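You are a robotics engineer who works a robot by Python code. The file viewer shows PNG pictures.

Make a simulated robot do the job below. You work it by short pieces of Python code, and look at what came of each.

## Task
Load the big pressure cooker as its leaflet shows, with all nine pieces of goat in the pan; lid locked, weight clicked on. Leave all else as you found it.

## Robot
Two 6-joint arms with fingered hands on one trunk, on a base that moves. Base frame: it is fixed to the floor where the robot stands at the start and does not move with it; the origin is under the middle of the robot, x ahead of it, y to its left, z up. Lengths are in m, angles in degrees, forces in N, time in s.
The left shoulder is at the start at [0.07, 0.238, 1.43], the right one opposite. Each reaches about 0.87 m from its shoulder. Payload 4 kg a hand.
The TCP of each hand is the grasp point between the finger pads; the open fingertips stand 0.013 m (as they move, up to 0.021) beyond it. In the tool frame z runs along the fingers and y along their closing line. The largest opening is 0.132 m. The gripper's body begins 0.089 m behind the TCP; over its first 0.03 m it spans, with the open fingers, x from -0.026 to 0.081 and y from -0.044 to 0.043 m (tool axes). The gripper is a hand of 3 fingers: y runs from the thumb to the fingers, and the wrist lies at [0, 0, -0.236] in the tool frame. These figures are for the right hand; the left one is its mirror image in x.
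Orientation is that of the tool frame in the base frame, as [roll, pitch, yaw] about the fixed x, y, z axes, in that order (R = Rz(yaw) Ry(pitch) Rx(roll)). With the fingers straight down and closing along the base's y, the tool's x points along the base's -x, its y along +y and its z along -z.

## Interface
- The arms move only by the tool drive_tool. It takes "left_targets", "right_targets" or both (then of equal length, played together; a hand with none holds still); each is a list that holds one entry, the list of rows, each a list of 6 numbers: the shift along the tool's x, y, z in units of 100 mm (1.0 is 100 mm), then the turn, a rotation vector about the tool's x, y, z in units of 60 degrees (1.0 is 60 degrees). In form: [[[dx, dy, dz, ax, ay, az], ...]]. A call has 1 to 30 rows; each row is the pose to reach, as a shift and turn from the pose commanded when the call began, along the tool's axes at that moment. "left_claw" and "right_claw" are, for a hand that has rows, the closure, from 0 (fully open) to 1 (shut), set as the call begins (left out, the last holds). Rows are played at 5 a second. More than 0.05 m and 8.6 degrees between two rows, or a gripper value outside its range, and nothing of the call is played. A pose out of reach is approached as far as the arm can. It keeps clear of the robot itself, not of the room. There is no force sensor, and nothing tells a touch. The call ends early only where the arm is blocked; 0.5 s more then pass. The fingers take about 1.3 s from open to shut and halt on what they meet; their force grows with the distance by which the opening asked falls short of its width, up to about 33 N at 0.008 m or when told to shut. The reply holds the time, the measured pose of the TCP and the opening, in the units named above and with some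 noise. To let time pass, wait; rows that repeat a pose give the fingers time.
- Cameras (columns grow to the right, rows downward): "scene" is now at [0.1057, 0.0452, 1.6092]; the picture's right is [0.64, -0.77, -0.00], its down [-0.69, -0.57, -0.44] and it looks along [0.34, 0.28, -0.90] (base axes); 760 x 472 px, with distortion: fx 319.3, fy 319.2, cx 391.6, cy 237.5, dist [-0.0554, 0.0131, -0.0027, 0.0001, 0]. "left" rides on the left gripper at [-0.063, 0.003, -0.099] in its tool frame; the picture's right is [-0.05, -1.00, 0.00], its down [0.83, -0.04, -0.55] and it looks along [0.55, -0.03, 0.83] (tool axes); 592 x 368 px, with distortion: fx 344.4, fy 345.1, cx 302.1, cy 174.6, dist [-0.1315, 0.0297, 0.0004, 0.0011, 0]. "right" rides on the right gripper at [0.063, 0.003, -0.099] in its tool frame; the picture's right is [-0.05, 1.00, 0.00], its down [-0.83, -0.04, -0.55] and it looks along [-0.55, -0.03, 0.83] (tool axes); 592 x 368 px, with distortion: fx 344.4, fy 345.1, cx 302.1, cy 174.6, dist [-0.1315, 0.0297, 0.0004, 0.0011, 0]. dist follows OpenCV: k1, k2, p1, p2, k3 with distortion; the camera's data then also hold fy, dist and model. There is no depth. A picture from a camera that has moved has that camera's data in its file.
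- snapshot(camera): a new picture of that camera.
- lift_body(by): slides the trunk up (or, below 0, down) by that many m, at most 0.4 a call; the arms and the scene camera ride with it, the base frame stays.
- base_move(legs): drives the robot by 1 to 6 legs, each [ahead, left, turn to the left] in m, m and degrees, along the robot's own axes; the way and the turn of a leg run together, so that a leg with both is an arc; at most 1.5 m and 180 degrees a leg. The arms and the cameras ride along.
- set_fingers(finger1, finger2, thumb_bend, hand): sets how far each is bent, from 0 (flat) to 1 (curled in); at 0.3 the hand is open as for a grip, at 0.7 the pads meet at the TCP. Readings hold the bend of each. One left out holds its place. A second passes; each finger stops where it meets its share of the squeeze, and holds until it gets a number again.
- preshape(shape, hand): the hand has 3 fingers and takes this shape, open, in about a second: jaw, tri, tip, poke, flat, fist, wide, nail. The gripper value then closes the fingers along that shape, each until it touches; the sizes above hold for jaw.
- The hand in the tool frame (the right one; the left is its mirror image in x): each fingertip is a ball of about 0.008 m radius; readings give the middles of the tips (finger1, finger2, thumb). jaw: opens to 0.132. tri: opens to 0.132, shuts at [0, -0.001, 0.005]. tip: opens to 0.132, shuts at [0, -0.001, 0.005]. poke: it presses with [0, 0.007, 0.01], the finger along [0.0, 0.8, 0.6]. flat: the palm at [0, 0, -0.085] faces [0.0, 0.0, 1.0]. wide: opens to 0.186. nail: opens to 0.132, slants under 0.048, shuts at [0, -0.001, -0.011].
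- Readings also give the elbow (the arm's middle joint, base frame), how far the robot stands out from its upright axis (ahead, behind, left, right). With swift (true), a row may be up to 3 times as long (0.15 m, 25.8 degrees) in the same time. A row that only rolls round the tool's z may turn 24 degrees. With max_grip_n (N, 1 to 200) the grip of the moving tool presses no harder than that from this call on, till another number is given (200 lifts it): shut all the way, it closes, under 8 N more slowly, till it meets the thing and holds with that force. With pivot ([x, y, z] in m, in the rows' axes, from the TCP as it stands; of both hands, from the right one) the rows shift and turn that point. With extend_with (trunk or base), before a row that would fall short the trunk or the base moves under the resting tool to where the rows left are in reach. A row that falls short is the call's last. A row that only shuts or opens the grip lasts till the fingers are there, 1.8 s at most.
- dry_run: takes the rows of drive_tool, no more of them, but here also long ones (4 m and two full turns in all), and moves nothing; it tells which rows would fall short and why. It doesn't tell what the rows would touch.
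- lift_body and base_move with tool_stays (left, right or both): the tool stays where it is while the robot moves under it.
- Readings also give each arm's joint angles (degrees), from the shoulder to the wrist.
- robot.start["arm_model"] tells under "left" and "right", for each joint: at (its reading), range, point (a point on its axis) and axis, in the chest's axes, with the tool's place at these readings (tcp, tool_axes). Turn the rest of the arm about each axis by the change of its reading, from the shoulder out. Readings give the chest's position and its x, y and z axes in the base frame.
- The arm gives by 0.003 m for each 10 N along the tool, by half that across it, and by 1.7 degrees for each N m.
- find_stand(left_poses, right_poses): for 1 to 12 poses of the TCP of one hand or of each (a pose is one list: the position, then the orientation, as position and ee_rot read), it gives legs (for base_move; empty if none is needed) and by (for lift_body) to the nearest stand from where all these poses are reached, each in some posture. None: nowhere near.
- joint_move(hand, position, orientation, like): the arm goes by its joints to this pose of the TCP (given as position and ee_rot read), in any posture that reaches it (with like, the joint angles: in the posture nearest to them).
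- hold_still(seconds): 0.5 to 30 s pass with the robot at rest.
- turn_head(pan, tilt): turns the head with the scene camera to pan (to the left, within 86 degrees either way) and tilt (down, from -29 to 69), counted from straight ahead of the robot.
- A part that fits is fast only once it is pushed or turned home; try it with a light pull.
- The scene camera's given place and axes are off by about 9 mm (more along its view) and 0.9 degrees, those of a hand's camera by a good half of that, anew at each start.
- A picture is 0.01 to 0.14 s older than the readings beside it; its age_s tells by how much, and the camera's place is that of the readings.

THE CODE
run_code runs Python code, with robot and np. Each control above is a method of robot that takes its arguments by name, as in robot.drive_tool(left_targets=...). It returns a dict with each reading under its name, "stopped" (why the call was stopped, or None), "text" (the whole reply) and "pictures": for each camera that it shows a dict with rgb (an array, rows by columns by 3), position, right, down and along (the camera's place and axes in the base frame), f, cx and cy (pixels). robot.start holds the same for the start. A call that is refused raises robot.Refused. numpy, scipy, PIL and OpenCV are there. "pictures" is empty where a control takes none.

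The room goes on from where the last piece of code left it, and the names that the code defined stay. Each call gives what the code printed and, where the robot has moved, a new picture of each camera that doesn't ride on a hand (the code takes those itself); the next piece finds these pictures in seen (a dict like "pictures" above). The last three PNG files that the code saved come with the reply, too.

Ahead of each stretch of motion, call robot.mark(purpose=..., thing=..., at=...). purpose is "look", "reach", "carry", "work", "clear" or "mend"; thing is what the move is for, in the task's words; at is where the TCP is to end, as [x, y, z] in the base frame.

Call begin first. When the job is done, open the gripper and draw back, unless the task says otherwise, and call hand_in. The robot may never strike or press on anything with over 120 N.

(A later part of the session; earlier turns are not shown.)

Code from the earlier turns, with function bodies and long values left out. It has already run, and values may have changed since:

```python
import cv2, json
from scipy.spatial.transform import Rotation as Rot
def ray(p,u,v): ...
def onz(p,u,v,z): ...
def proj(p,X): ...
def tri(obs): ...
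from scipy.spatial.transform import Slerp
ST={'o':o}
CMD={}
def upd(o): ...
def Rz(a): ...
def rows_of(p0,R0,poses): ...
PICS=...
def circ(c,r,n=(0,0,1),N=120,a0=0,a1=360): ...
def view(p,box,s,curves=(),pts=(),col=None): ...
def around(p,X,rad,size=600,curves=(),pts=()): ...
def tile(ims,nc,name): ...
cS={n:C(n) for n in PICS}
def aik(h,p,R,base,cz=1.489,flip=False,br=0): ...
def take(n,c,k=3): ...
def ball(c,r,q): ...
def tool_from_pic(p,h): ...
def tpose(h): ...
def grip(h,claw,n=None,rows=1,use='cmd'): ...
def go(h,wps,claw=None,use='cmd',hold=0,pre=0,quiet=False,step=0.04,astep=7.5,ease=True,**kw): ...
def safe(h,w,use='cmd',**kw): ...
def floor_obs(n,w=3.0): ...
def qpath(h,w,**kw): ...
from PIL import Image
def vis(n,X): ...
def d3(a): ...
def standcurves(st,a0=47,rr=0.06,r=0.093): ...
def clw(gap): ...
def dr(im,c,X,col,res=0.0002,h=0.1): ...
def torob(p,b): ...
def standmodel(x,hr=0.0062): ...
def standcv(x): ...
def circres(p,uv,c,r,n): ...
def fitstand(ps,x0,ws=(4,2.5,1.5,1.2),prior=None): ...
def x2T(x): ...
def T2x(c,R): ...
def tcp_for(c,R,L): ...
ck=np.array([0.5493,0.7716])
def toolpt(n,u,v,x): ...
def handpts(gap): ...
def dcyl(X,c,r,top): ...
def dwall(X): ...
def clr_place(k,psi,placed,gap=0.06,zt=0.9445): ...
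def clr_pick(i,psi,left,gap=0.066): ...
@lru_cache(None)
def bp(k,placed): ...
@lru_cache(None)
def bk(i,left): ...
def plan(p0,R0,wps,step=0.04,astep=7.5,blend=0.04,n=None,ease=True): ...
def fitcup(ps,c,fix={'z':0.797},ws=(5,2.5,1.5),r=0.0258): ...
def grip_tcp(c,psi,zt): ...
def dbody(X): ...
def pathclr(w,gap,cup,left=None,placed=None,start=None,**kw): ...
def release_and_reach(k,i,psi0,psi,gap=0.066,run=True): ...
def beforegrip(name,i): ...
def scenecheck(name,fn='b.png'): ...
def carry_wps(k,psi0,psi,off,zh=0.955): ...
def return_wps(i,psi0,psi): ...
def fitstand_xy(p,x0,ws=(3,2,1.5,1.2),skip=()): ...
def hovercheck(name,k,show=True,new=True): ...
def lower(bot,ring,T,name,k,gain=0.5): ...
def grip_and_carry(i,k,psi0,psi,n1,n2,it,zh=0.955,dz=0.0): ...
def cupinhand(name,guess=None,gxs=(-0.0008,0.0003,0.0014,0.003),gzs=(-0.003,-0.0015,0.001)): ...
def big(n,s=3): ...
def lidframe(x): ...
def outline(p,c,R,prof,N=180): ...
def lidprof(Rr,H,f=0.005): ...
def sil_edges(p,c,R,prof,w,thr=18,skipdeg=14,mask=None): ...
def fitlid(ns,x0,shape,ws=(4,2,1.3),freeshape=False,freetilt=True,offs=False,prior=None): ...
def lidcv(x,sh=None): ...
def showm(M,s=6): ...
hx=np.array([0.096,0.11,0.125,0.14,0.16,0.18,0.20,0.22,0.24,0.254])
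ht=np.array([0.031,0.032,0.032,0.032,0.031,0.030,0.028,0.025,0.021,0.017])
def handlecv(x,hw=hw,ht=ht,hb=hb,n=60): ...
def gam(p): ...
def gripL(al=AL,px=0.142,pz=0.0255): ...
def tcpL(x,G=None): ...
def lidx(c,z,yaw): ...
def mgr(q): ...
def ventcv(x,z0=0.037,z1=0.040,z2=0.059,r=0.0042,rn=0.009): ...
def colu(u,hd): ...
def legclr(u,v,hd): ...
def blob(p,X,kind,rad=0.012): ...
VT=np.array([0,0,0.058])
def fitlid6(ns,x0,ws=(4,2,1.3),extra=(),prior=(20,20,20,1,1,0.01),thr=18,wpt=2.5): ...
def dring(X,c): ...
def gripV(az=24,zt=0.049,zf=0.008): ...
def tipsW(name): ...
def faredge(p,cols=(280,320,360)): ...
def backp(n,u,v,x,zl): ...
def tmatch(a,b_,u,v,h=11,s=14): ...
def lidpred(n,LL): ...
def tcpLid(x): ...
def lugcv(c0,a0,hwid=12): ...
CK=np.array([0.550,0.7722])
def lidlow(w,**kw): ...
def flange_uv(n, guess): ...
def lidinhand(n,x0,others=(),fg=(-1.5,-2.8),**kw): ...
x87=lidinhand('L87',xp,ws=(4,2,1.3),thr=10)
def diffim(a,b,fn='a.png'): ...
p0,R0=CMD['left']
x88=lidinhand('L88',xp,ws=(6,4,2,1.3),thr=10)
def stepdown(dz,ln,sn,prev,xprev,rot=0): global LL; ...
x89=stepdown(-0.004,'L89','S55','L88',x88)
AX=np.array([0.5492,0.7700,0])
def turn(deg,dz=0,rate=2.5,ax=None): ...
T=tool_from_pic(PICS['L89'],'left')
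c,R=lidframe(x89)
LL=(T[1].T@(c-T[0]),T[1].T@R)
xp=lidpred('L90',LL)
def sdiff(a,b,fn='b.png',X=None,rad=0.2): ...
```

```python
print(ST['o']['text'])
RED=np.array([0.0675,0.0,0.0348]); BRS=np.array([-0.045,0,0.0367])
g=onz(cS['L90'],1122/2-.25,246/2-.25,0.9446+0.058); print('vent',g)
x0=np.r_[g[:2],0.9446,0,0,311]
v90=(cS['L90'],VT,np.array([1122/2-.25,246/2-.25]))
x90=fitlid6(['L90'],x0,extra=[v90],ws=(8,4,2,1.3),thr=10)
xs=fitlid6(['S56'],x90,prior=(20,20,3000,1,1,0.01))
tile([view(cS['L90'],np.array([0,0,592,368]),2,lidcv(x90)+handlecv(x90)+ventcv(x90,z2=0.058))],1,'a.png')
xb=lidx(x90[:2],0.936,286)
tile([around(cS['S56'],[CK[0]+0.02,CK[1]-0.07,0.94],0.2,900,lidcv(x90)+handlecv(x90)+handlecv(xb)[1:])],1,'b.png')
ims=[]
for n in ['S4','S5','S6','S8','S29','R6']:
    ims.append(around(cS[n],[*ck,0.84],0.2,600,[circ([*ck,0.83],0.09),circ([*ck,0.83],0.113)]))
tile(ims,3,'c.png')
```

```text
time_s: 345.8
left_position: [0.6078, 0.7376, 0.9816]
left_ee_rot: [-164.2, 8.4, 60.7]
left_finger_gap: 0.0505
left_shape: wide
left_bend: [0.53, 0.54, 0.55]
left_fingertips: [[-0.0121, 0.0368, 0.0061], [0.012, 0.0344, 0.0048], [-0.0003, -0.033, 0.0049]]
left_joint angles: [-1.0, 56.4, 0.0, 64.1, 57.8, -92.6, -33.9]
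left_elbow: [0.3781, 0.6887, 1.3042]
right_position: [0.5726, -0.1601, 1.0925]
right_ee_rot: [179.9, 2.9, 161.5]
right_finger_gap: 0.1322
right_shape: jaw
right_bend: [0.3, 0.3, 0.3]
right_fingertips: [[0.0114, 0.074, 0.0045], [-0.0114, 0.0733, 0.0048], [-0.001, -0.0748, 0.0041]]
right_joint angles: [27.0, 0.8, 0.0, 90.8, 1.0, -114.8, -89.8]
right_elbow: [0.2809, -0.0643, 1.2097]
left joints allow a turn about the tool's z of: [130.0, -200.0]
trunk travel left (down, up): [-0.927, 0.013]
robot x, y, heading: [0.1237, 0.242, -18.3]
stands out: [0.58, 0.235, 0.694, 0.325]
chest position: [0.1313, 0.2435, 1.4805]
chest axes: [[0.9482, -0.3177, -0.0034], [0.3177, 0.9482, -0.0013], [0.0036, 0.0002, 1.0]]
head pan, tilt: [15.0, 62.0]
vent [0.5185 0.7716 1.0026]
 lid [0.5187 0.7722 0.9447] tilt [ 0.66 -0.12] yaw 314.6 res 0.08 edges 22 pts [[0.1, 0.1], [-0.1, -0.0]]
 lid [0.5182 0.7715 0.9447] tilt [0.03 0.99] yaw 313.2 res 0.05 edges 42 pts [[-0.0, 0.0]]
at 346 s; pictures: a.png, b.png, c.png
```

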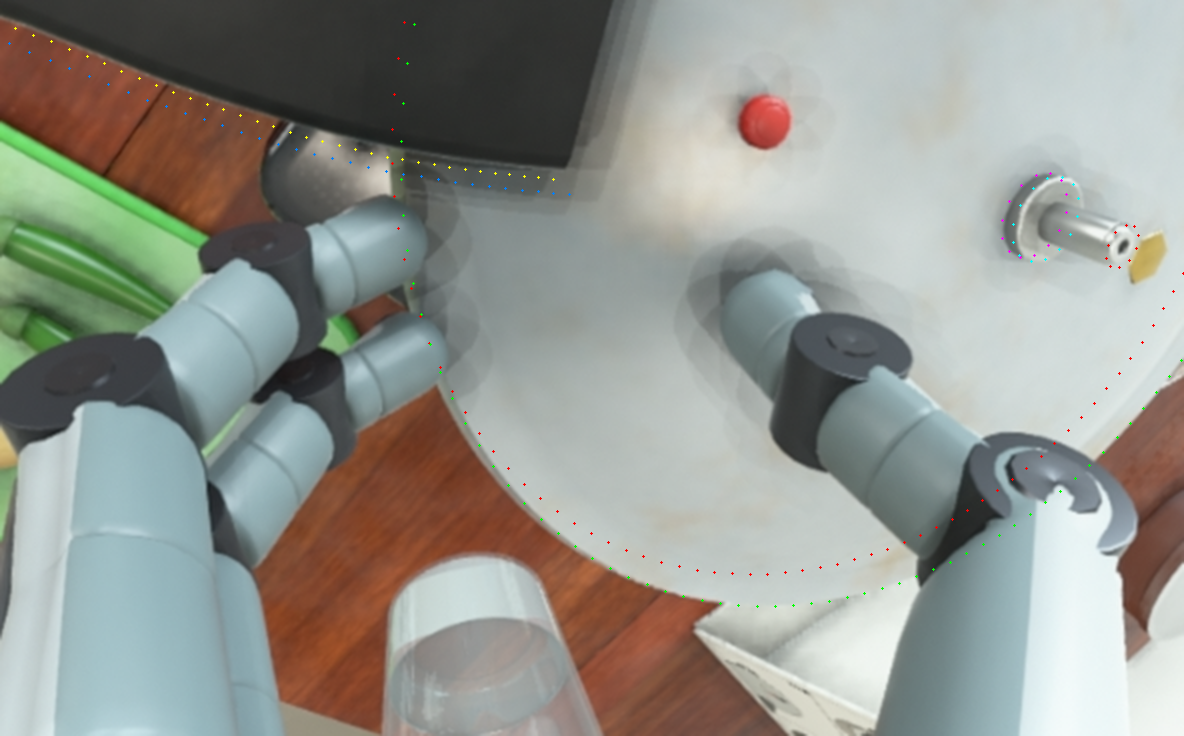

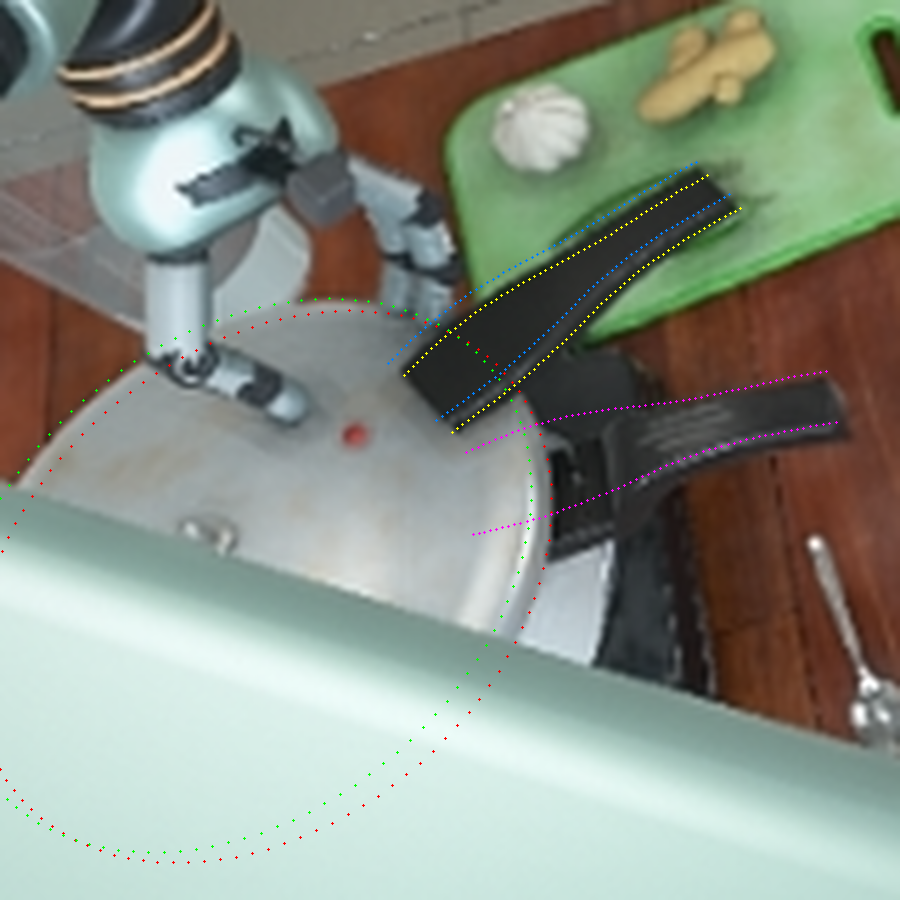

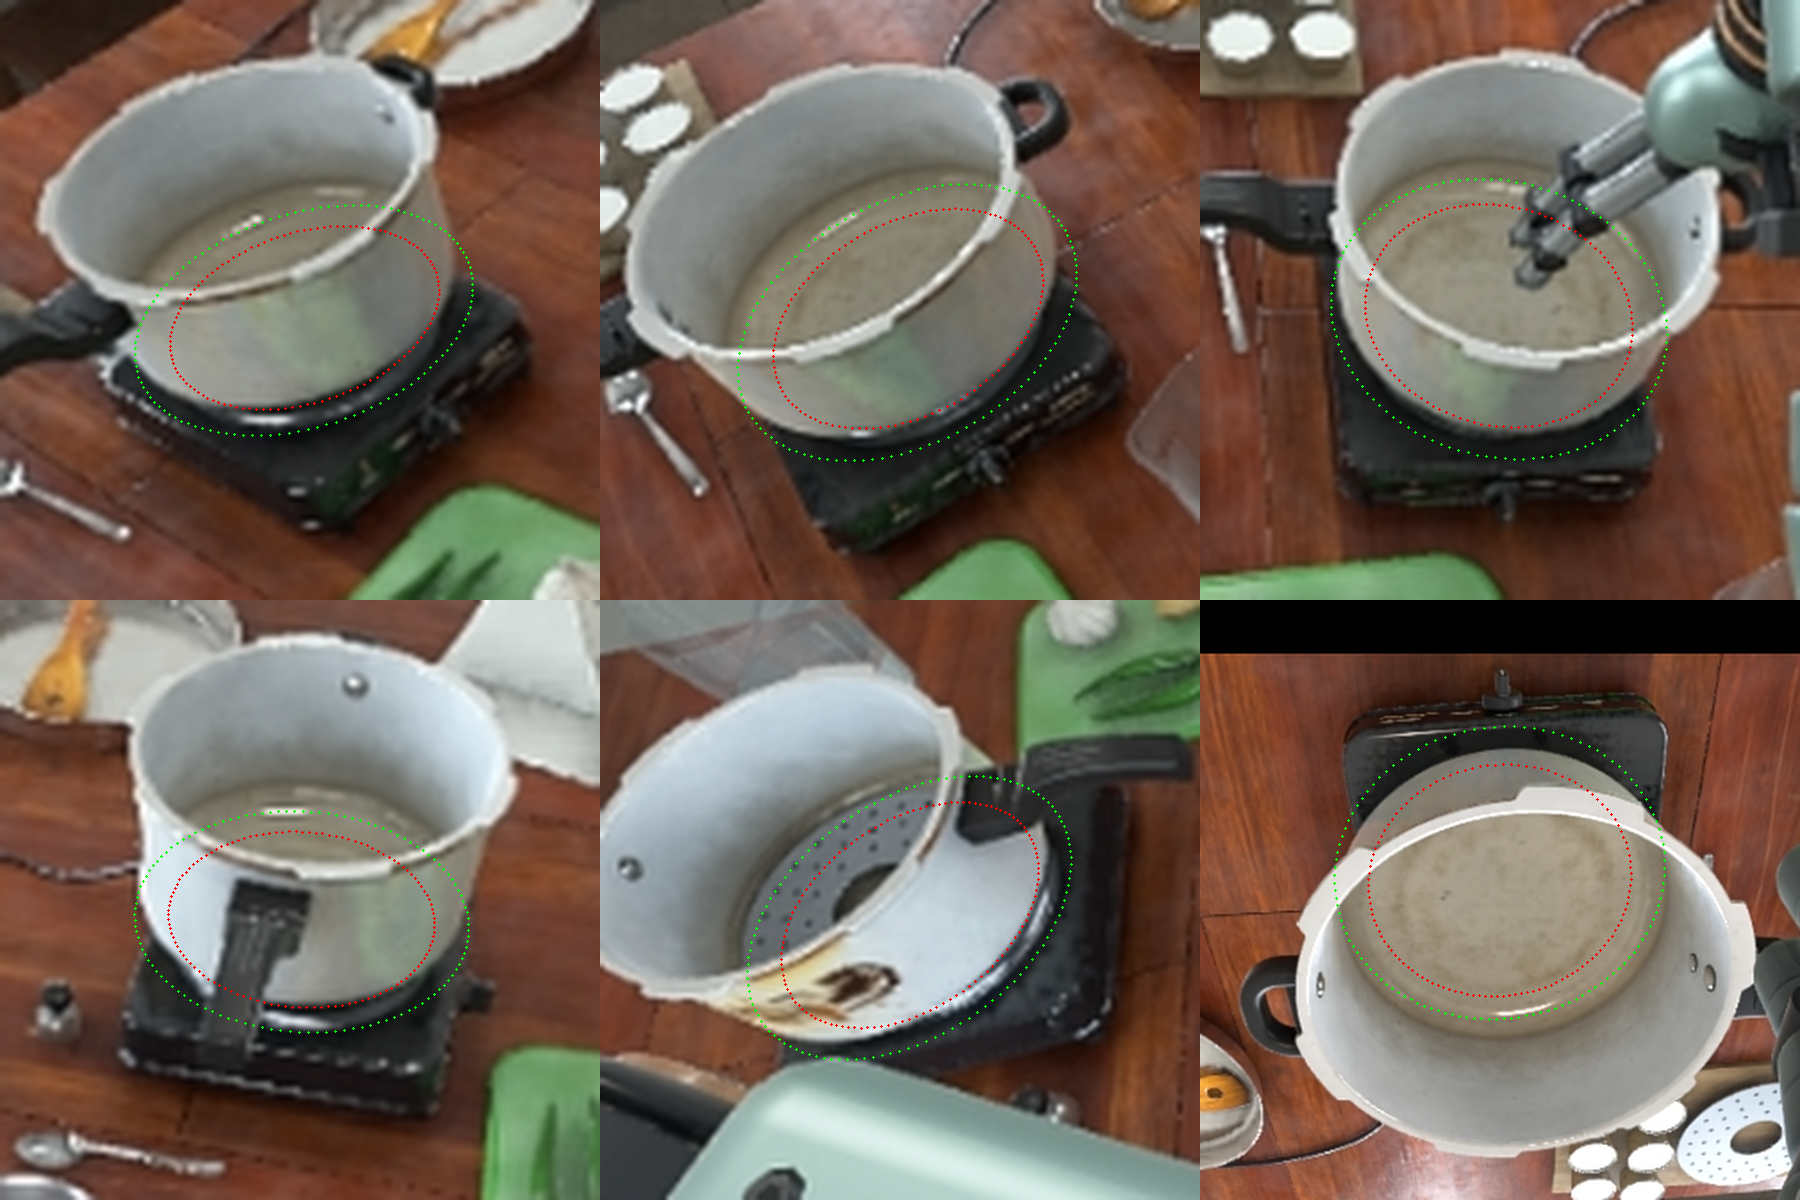

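```python
C2=np.array([0.5185,0.7718,0]); AB=286.0; ALd=314.4
def squeeze_pose(al,ab=None,rs=0.215,zb=0.9415,zl=0.9635,gapb=0.0,gapl=0.0,wb=0.0135,wl=0.0132,c=None):
    ab=AB if ab is None else ab; c=C2 if c is None else c
    th=c+rs*d3(ab)+(wb+0.008+gapb)*d3(ab-90)+[0,0,zb]; fi=c+rs*d3(al)+(wl+0.008+gapl)*d3(al+90)+[0,0,zl]
    y=(fi-th); L=np.linalg.norm(y); y/=L; zt=np.cross(np.cross(y,[0,0,-1]),y); zt/=np.linalg.norm(zt); R=np.c_[np.cross(y,zt),y,zt]
    tz=np.interp(L/2,[0.03,0.074,0.081,0.0853,0.1],[0.005,0.0045,0.002,-0.0005,-0.013])
    claw=np.interp(L/2,[0.0085,0.0705,0.0815,0.0853,0.102],[1,0.333,0.215,0.183,0])
    return (th+fi)/2-tz*zt,R,float(claw)
b=ST['o']['robot x, y, heading']
for al in (314.4,300,286):
    p,R,cl=squeeze_pose(al); print(p.round(3),round(np.degrees(np.arcsin(R[2,1])),1),round(cl,3),aik('left',p,R,b,1.4805).round(0))
p,R,cl=squeeze_pose(ALd,gapb=0.008,gapl=0.008); print(cl)
p0,R0=CMD['left']
w=[(p0+[0.003,0,0.02],R0,0.012),(p0+[0.004,-0.03,0.058],Rz(12)@R0,0.03),(p+[0,0,0.05],R)]
qpath('left',w)
robot.mark(purpose="mend",thing="lid",at=[*p])
if safe('left',w):
    go('left',w,claw=cl,pre=1)
    take('L91','left'); take('S57','scene')
    xl=lidx(C2[:2],0.9447,ALd); xb=lidx(C2[:2],0.936,AB)
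    tile([view(cS['L91'],np.array([0,0,592,368]),2.5,lidcv(xl)+handlecv(xl)+handlecv(xb)[1:])],1,'a.png')
    sdiff('S56','S57')
```

```text
[0.62  0.596 0.957] 8.5 0.293 [-19.  50.   0. 100.  41. -73.  58.]
[0.6   0.577 0.957] 13.1 0.568 [-25.  50.   0. 108.  34. -69.  58.]
[0.575 0.564 0.957] 27.3 0.833 [-38.  46.   0. 116.  11. -58.  65.]
0.21132795500279514
n 13 qmin [-25.  55.   0.  62.  51. -97. -35.] qmax [  2.  72.   0. 106.  76. -68.  65.] jump 11.0
rows 12 worst 0.0001 margin 19.6 maxjump 12.1 q_end [-25.  65.   0. 107.  51. -70.  67.]
left t 350.7 at [0.6194 0.5994 1.0044] err mm [-0.1  1.7  0.5] rot err [-0.16  0.3  -0.04] gap 0.1481 q [-25.3, 65.4, 0.0, 107.3, 52.1, -69.8, 67.5] chest 1.4811
at 351 s; pictures: scene, a.png, b.png
```

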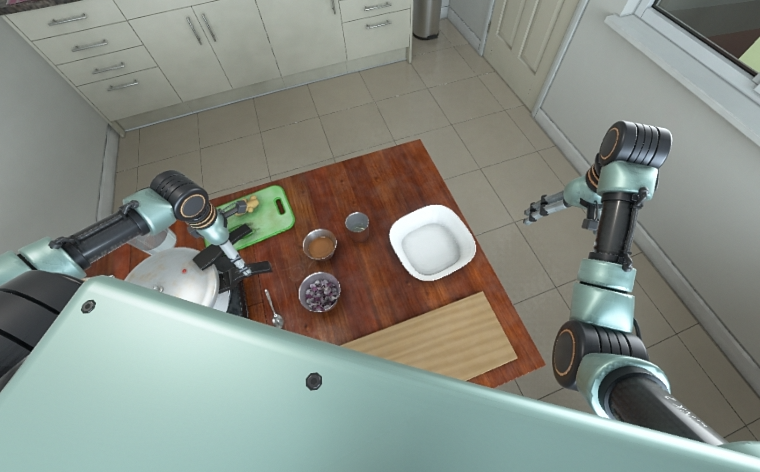

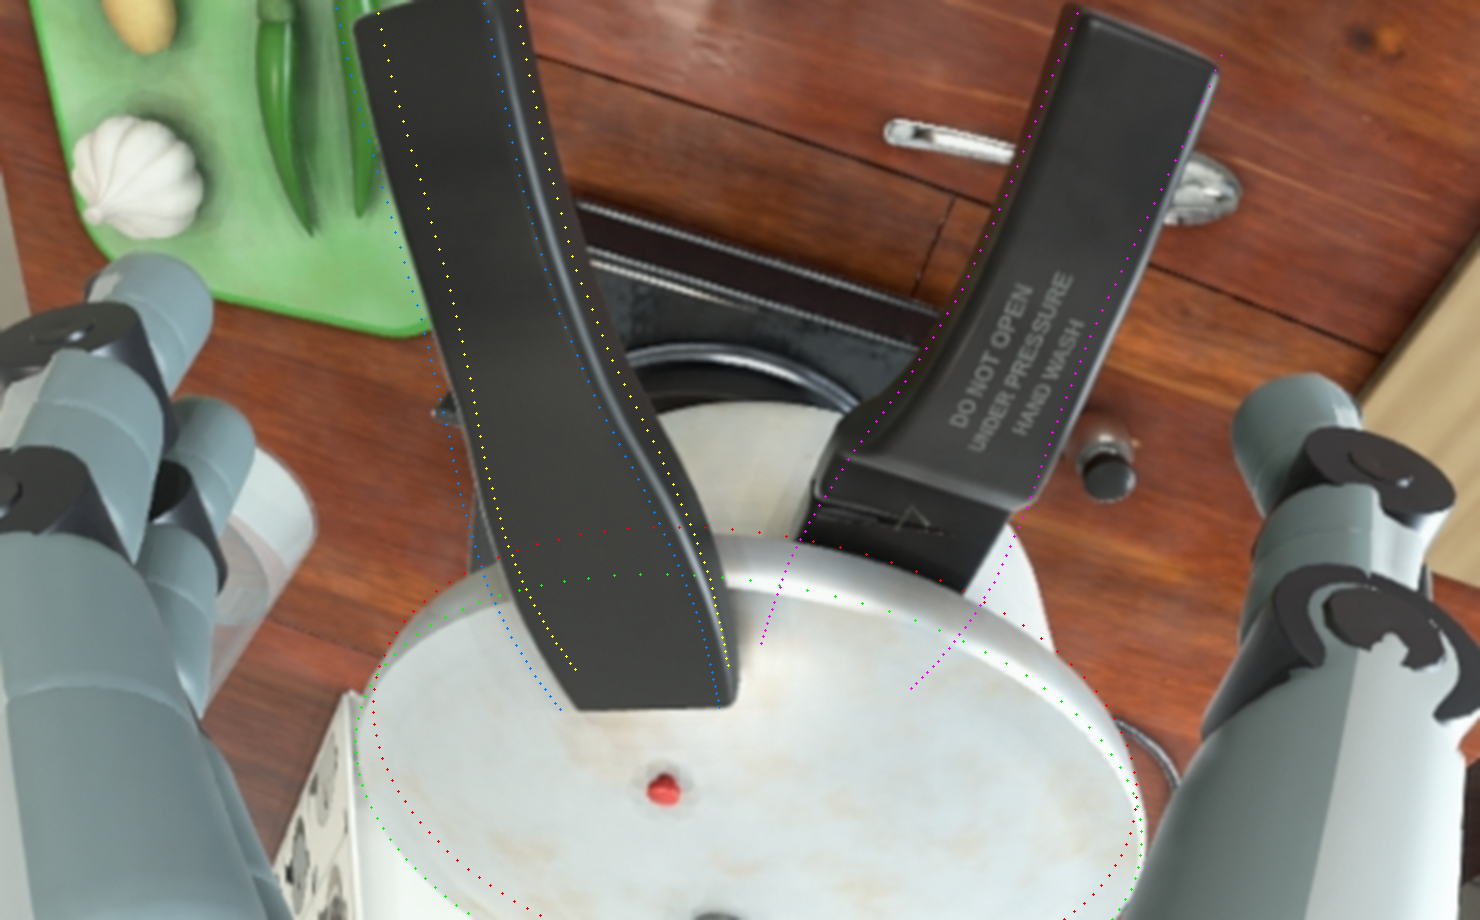

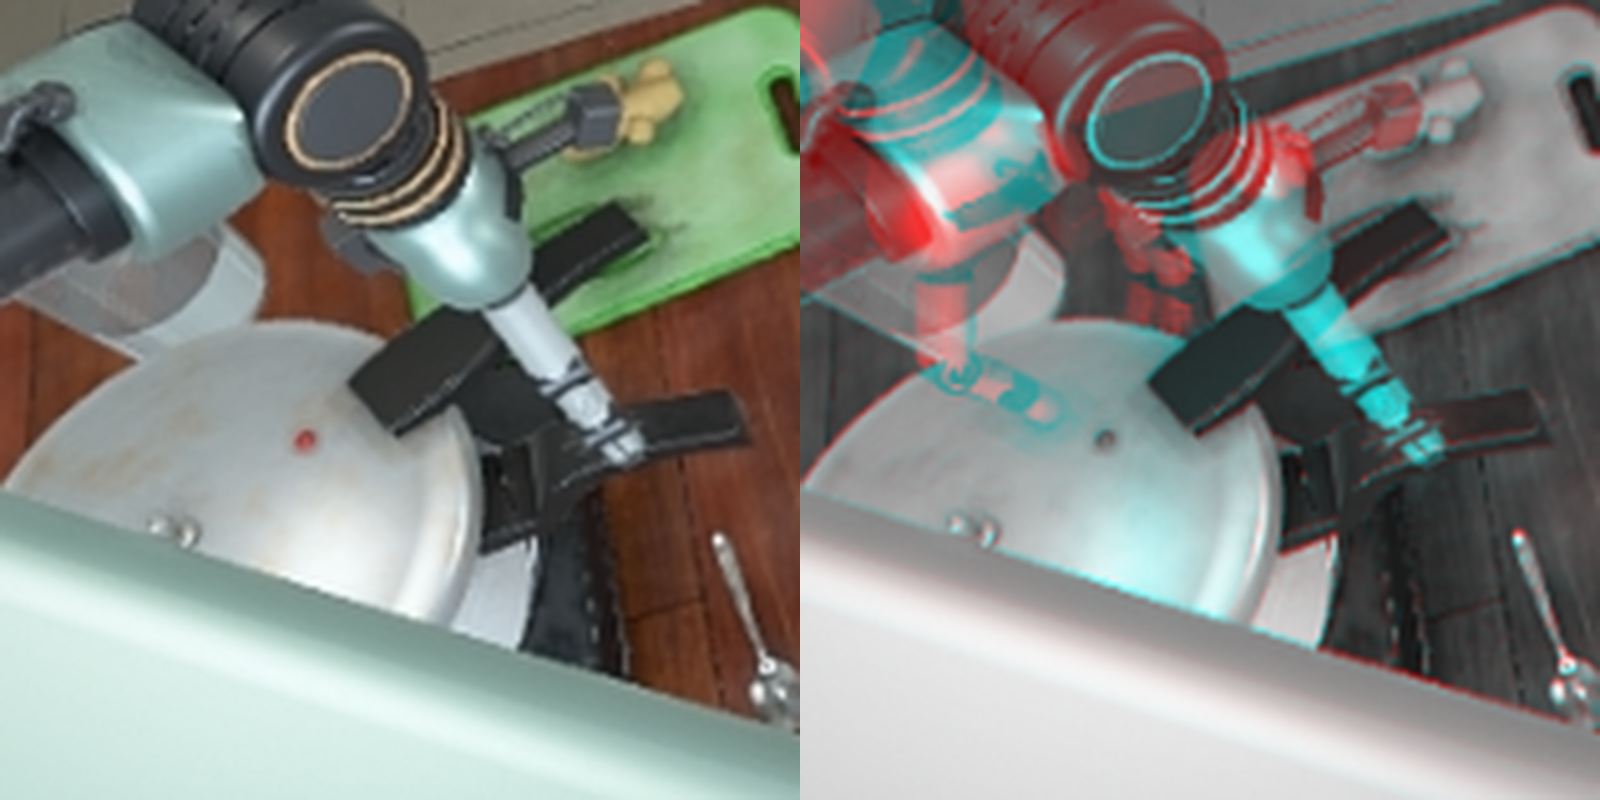

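```python
take('S58','scene',6)
im=gam(cS['S58'])['rgb']; box=np.array([205,215,285,290]); s=14
I=cv2.resize(im[box[1]:box[3],box[0]:box[2]],None,fx=s,fy=s,interpolation=cv2.INTER_LANCZOS4).copy()
cols=[(255,0,0),(0,255,0),(0,128,255),(255,255,0)]
for (u,v) in ((1075,10),(1215,68),(1033,501),(357,25),(580,708),(722,705)):
    o_,r=ray(cS['L91'],u/2.5-.3,v/2.5-.3)
    for zz in np.arange(0.92,0.991,0.005):
        X=o_+r*(zz-o_[2])/r[2]; q=(proj(cS['S58'],X)[0]-box[:2]+.5)*s-.5
        if abs(q).max()<3000:
            cv2.circle(I,(int(q[0]),int(q[1])),2,(255,0,0),-1)
            if round(zz*1000)%10==0: cv2.putText(I,'%d'%round(zz*1000),(int(q[0])+4,int(q[1])),0,0.4,(255,255,0),1)
Image.fromarray(I).save('a.png')
```

```text
at 351 s; pictures: a.png
```

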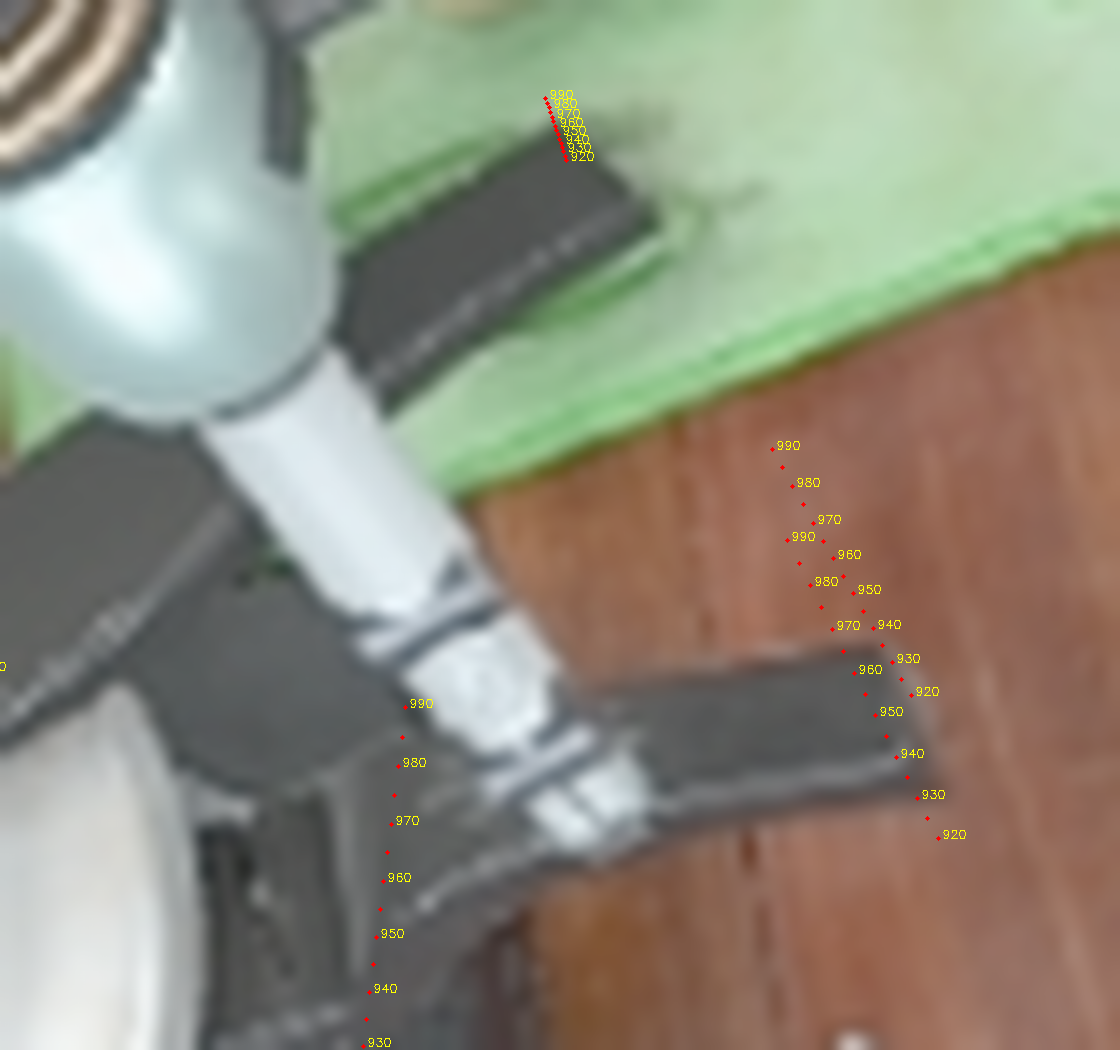

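```python
def hl(n,pts,zf,ang0,c):
    out=[]
    for u,v in pts:
        zz=0.95
        for _ in range(5):
            X=onz(cS[n],u/2.5-.3,v/2.5-.3,zz); s_=(X-c)@d3(ang0); zz=zf(s_)
        out.append((round(s_,4),round((X-c)@d3(ang0+90),4)))
    return out
zbf=lambda s:np.interp(s,[0.155,0.18,0.2,0.215,0.25],[0.951,0.950,0.948,0.9455,0.937]); zlf=lambda s:0.9437+np.interp(s,hx,ht)
x91=fitlid6(['L91'],lidx(C2[:2],0.9447,ALd),prior=(20,20,3000,300,300,0.01),thr=10)
print('body near',hl('L91',[(1217,72),(1165,222),(1110,345),(1036,501)],zbf,AB,C2)); print('body far',hl('L91',[(1072,12),(1025,180),(965,320),(835,450)],zbf,AB,C2))
print('lid far',hl('L91',[(355,28),(390,180),(430,310),(475,480),(580,708)],zlf,ALd,C2)); print('lid near',hl('L91',[(503,10),(520,150),(570,300),(660,480),(725,690)],zlf,ALd,C2))
```

```text
lid [0.5177 0.7724 0.9454] tilt [-0.04  0.32] yaw 314.6 res 0.19 edges 52 pts [[-0.0, 1.4]]
body near [(np.float64(0.251), np.float64(-0.0155)), (np.float64(0.224), np.float64(-0.0183)), (np.float64(0.199), np.float64(-0.0193)), (np.float64(0.1605), np.float64(-0.0225))]
body far [(np.float64(0.251), np.float64(0.0135)), (np.float64(0.2219), np.float64(0.0098)), (np.float64(0.1938), np.float64(0.0096)), (np.float64(0.1567), np.float64(0.0231))]
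lid far [(np.float64(0.2502), np.float64(0.0114)), (np.float64(0.2251), np.float64(0.0118)), (np.float64(0.2015), np.float64(0.0117)), (np.float64(0.1653), np.float64(0.0156)), (np.float64(0.0951), np.float64(0.0156))]
lid near [(np.float64(0.247), np.float64(-0.0161)), (np.float64(0.2255), np.float64(-0.0138)), (np.float64(0.1995), np.float64(-0.016)), (np.float64(0.1616), np.float64(-0.0233)), (np.float64(0.1012), np.float64(-0.023))]
at 351 s; pictures: none, as the robot has not moved
```

```python
AB=284.8; ALd=314.0; KW=dict(zb=0.940,zl=0.962,wb=0.014,wl=0.0132)
p,R,cl=squeeze_pose(ALd,gapb=0.006,gapl=0.006,**KW); print(p,cl)
robot.mark(purpose="reach",thing="lid",at=[*p])
w=[(p+[0,0,0.022],R,0.018),(p,R,0.011)]
if safe('left',w):
    o=go('left',w,claw=cl)
    take('L92','left'); take('S59','scene'); X,T=tipsW('L92')
    def rep(X):
        for x,a in zip(X,(ALd,ALd,AB)): print('  tip r %.4f lateral %.4f z %.4f'%((x-C2)@d3(a),(x-C2)@d3(a+90),x[2]))
    rep(X)
    tile([view(cS['L92'],np.array([0,0,592,368]),2.5,[np.vstack([ball(x,0.008,cS['L92']) for x in X])])],1,'a.png')
    tile([around(gam(cS['S59']),p,0.12,800)],1,'b.png')
```

```text
[0.6167 0.5963 0.9526] 0.21375262552269048
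rows 6 worst 0.0001 margin 37.4 maxjump 4.3 q_end [-20.  50.   0.  99.  42. -72.  57.]
left t 352.3 at [0.6168 0.5958 0.952 ] err mm [ 0.1 -0.5 -0.6] rot err [-0.12  0.04  0.09] gap 0.1482 q [-20.6, 51.3, 0.0, 100.2, 42.1, -71.7, 58.0] chest 1.4811
  tip r 0.2268 lateral 0.0242 z 0.9626
  tip r 0.2038 lateral 0.0288 z 0.9614
  tip r 0.2168 lateral -0.0285 z 0.9413
at 352 s; pictures: scene, a.png, b.png
```

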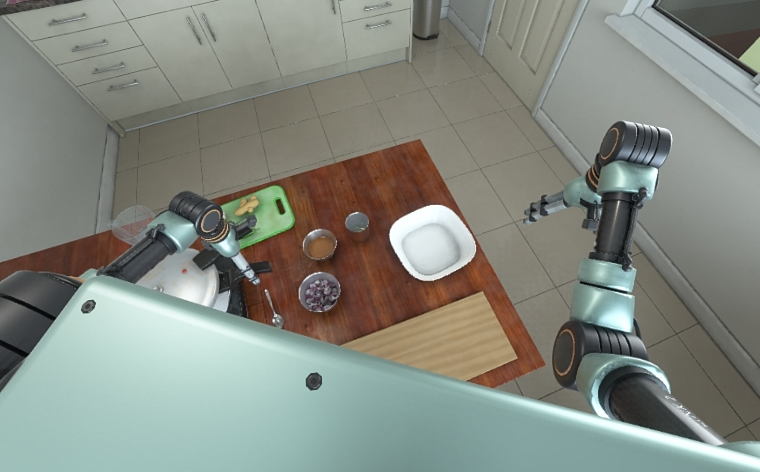

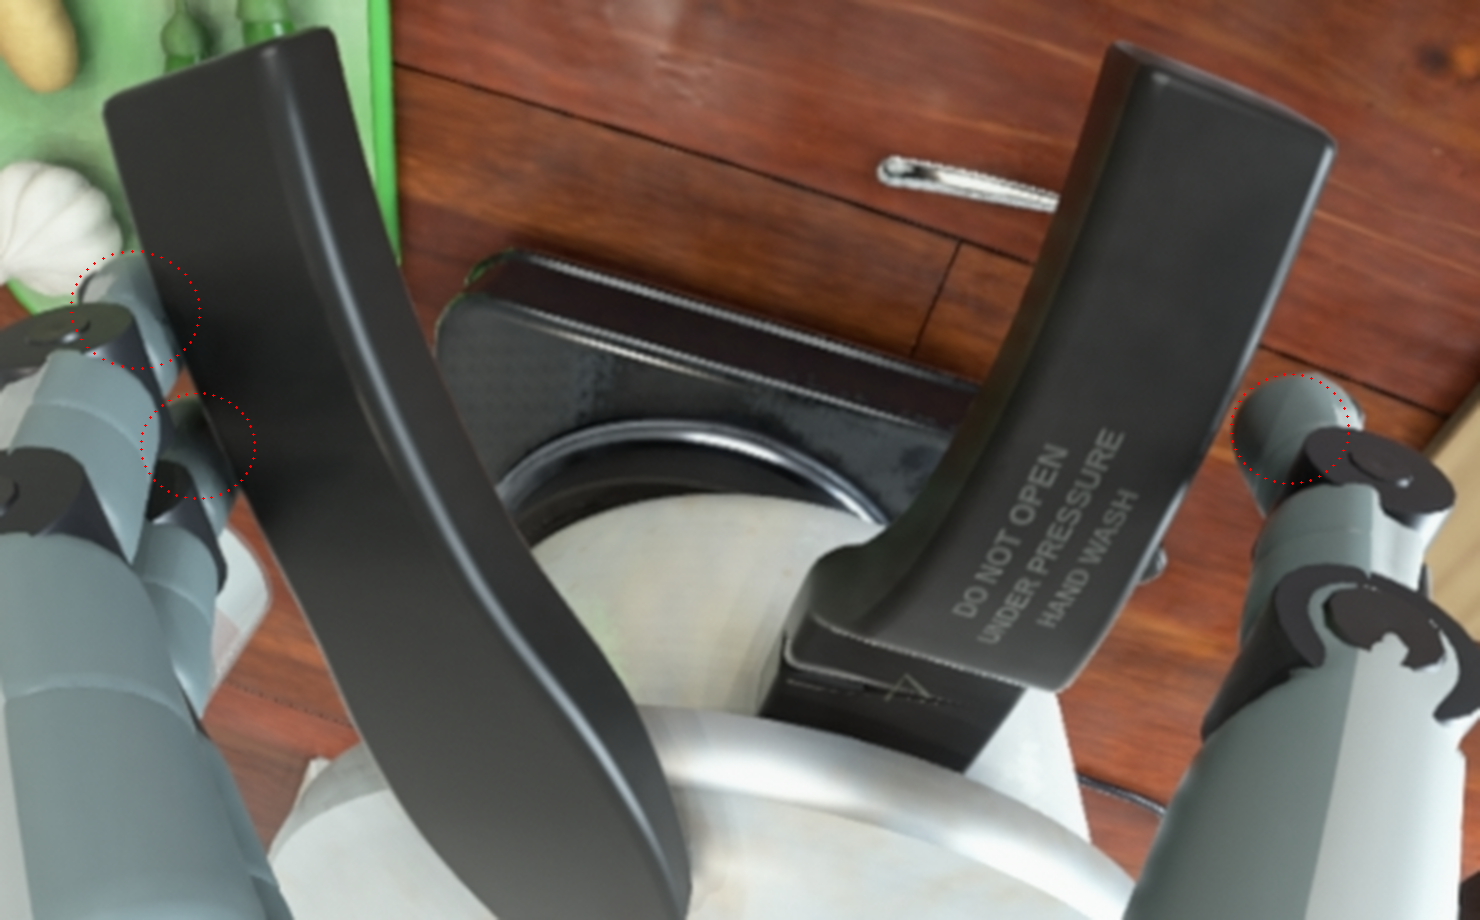

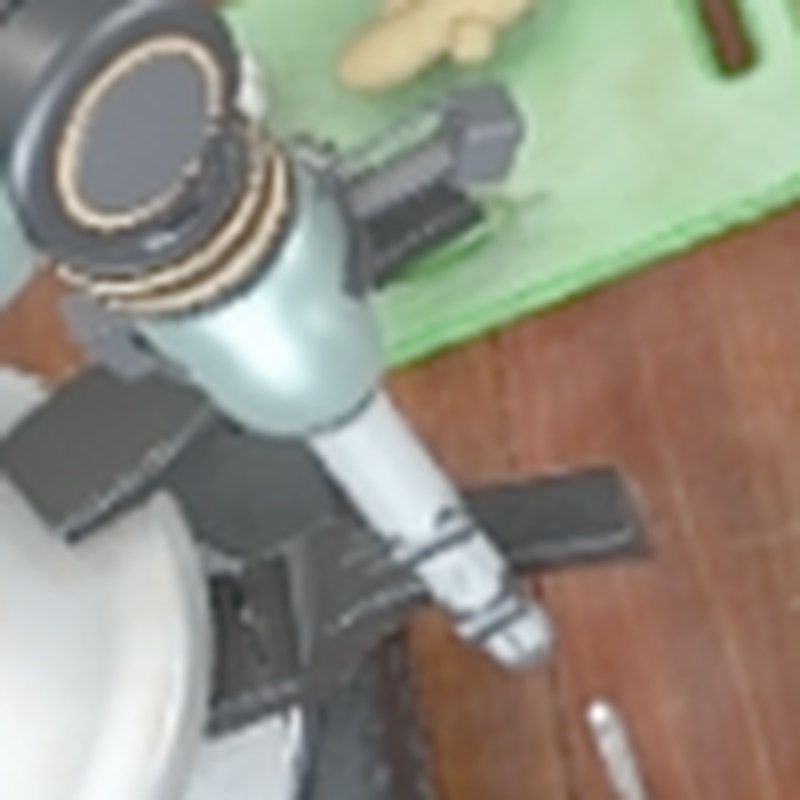

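```python
def t2(a,b_): 
    X,r_=tri([(cS['L91'],a[0]/2.5-.3,a[1]/2.5-.3),(cS['L92'],b_[0]/2.5-.3,b_[1]/2.5-.3)]); return X.round(4),r_
print('body near corner',t2((1215,70),(1331,150)),'step',t2((1031,503),(1060,690)),'text',t2((1064,279),(1113,438)))
Xl_=t2((356,26),(107,108)); print('lid far corner',Xl_)
def drop(top,bot):
    o_,r=ray(cS['L92'],bot[0]/2.5-.3,bot[1]/2.5-.3); t=np.dot(top[:2]-o_[:2],r[:2])/np.dot(r[:2],r[:2]); return (o_+t*r).round(4)
tp=onz(cS['L92'],268/2.5-.3,52/2.5-.3,Xl_[0][2]); print('lid near top',tp,'bottom',drop(tp,(330,30)))
zb_=t2((1215,70),(1331,150))[0][2]; tp=onz(cS['L92'],1152/2.5-.3,72/2.5-.3,zb_); print('body far top',tp,'bottom',drop(tp,(1115,43)))
```

```text
body near corner (array([0.5775, 0.5261, 0.9472]), [0.0008, 0.0008]) step (array([0.5388, 0.6133, 0.9475]), [0.001, 0.001]) text (array([0.5728, 0.5689, 0.9519]), [0.0009, 0.0009])
lid far corner (array([0.7023, 0.6001, 0.9615]), [0.0008, 0.0008])
lid near top [0.6848 0.5814 0.9615] bottom [0.6849 0.5812 0.9484]
body far top [0.6005 0.5315 0.9472] bottom [0.6005 0.5313 0.9282]
at 352 s; pictures: none, as the robot has not moved
```

```python
def squeeze(al,n,extra=0.0015,hold=1,**kw):
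    p,R,cl=squeeze_pose(al,gapb=-extra,gapl=-extra,**{**KW,**kw}); p0,R0=CMD['left']
    sl=Slerp([0,1],Rot.from_matrix([R0,R])); ps=[(p0+(p-p0)*t,sl(t).as_matrix()) for t in np.arange(1,n+1)/n]; ps+=[ps[-1]]*hold
    o=upd(robot.drive_tool(left_targets=[rows_of(p0,R0,ps)],left_claw=cl)); CMD['left']=(p,R)
    if o['stopped']: CMD.clear(); print(o['text'])
    T=tpose('left'); print('t',o['time_s'],'asked gap',round(0.186*(1-cl),4),'gap',o['left_finger_gap'],'err',((T[0]-p)*1000).round(1),np.degrees(Rot.from_matrix(T[1]@R.T).as_rotvec()).round(1),o['left_fingertips'])
    return o
robot.mark(purpose="work",thing="lid",at=[*squeeze_pose(AB,**KW)[0]])
squeeze(302,2)
take('L93','left'); take('S60','scene'); X,T=tipsW('L93')
tile([view(cS['L93'],np.array([0,0,592,368]),2.5,[np.vstack([ball(x,0.008,cS['L93']) for x in X])]+lidcv(lidx(C2,0.9447,302))[:1]+handlecv(lidx(C2,0.9447,302))[:1]+handlecv(lidx(C2,0.936,AB))[1:])],1,'a.png')
sdiff('S59','S60')
```

```text
t 353.4 asked gap 0.0894 gap 0.1269 err [ 1.3 -0.6 -1. ] [-0.3  0.   0.1] [[-0.012, 0.0833, -0.0002], [0.0122, 0.0723, 0.0049], [0.0009, -0.0629, 0.0043]]
at 354 s; pictures: scene, a.png, b.png
```

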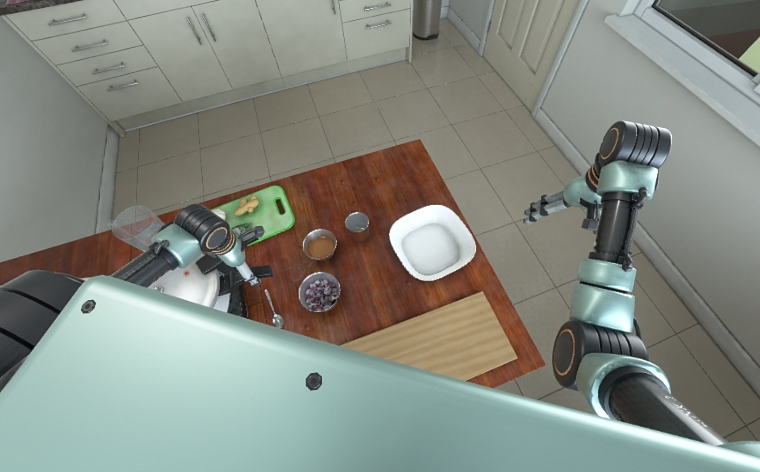

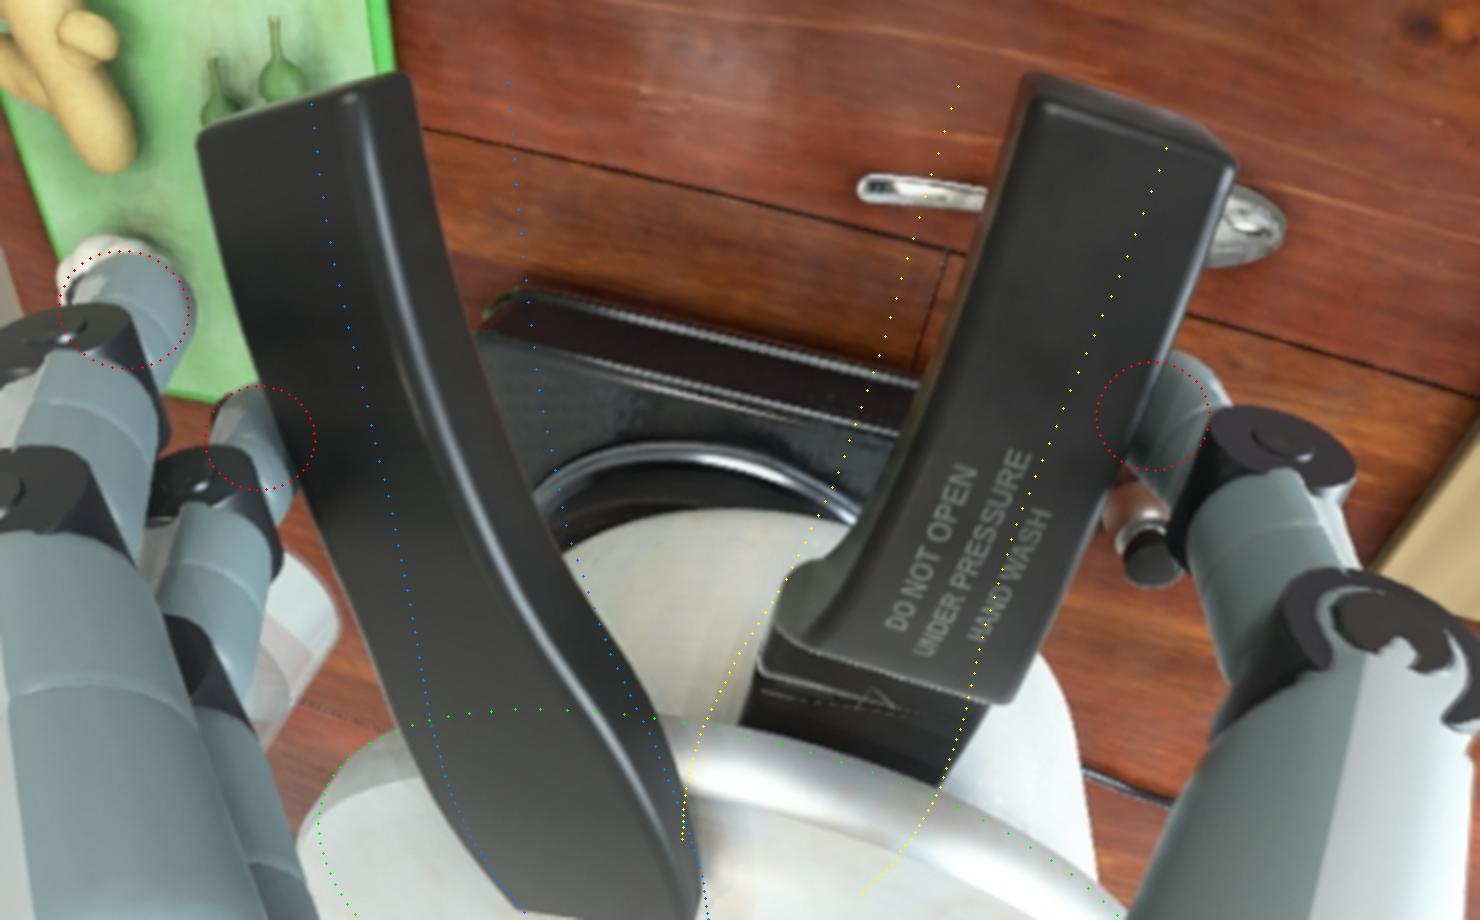

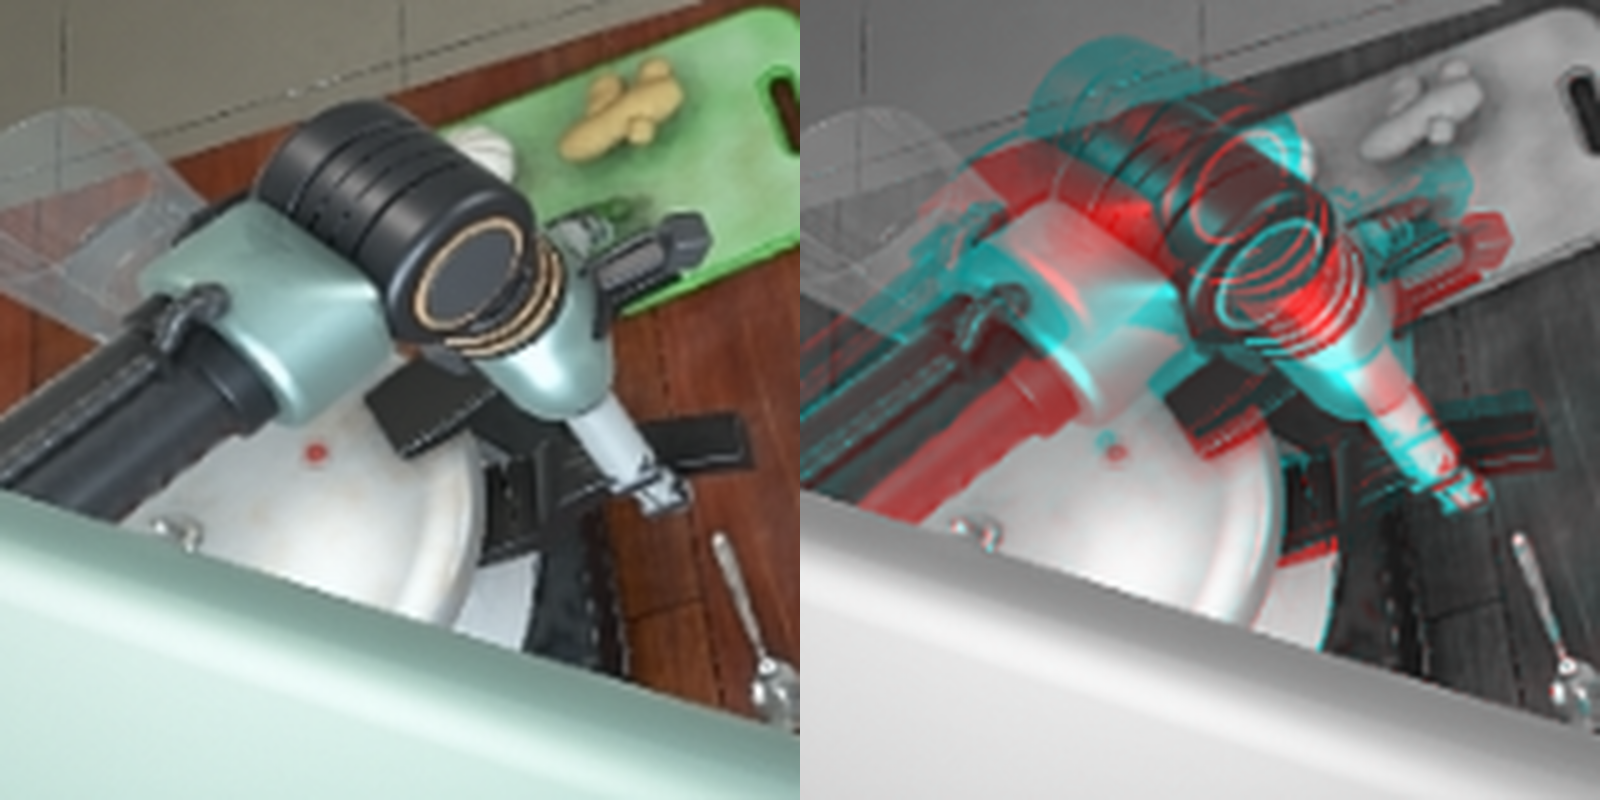

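```python
def hang(n,lid_end,body_end,c=None):
    c=C2 if c is None else c
    Lp=[onz(cS[n],u/2.5-.3,v/2.5-.3,0.9605) for u,v in lid_end]; Bp=[onz(cS[n],u/2.5-.3,v/2.5-.3,0.942) for u,v in body_end]
    a=[np.degrees(np.arctan2(*(np.mean(P,0)-c)[[1,0]]))%360 for P in (Lp,Bp)]
    print(n,'lid end',np.mean(Lp,0).round(4),'body end',np.mean(Bp,0).round(4),'angles',np.round(a,1),'rel',round(a[0]-a[1],1)); return a
hang('L92',[(107,108),(268,52)],[(1155,75),(1331,150)])
hang('L93',[(199,140),(352,97)],[(1047,107),(1233,170)])
for n in ('S57','S59','S60'): fitlid6([n],lidx(C2,0.9447,312),prior=(20,20,3000,1,1,0.01))
print(ST['o']['left_bend'])
```

```text
L92 lid end [0.6944 0.5911 0.9605] body end [0.5864 0.5281 0.942 ] angles [314.2 285.6] rel 28.7
L93 lid end [0.6703 0.5688 0.9605] body end [0.5743 0.5233 0.942 ] angles [306.8 282.6] rel 24.1
 lid [0.518  0.7712 0.9447] tilt [-0.26  0.4 ] yaw 313.3 res 0.07 edges 54 pts [[0.0, -0.0]]
 lid [0.518  0.772  0.9447] tilt [0.46 0.71] yaw 313.6 res 0.02 edges 25 pts [[0.0, -0.0]]
 lid [0.521  0.7657 0.9447] tilt [-2.96 -4.05] yaw 303.0 res 0.06 edges 20 pts [[0.0, -0.0]]
[0.21, 0.31, 0.35]
at 354 s; pictures: none, as the robot has not moved
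```

```python
o=grip('left',clw(0.10),200,rows=4)
take('L94','left')
diffim('L93','L94')
```

```text
grip: t 356.6 gap 0.0972 tips [[-0.0116, 0.0585, 0.005], [0.0119, 0.0583, 0.0051], [-0.0001, -0.0591, 0.0032]]
at 357 s; pictures: scene, a.png
```

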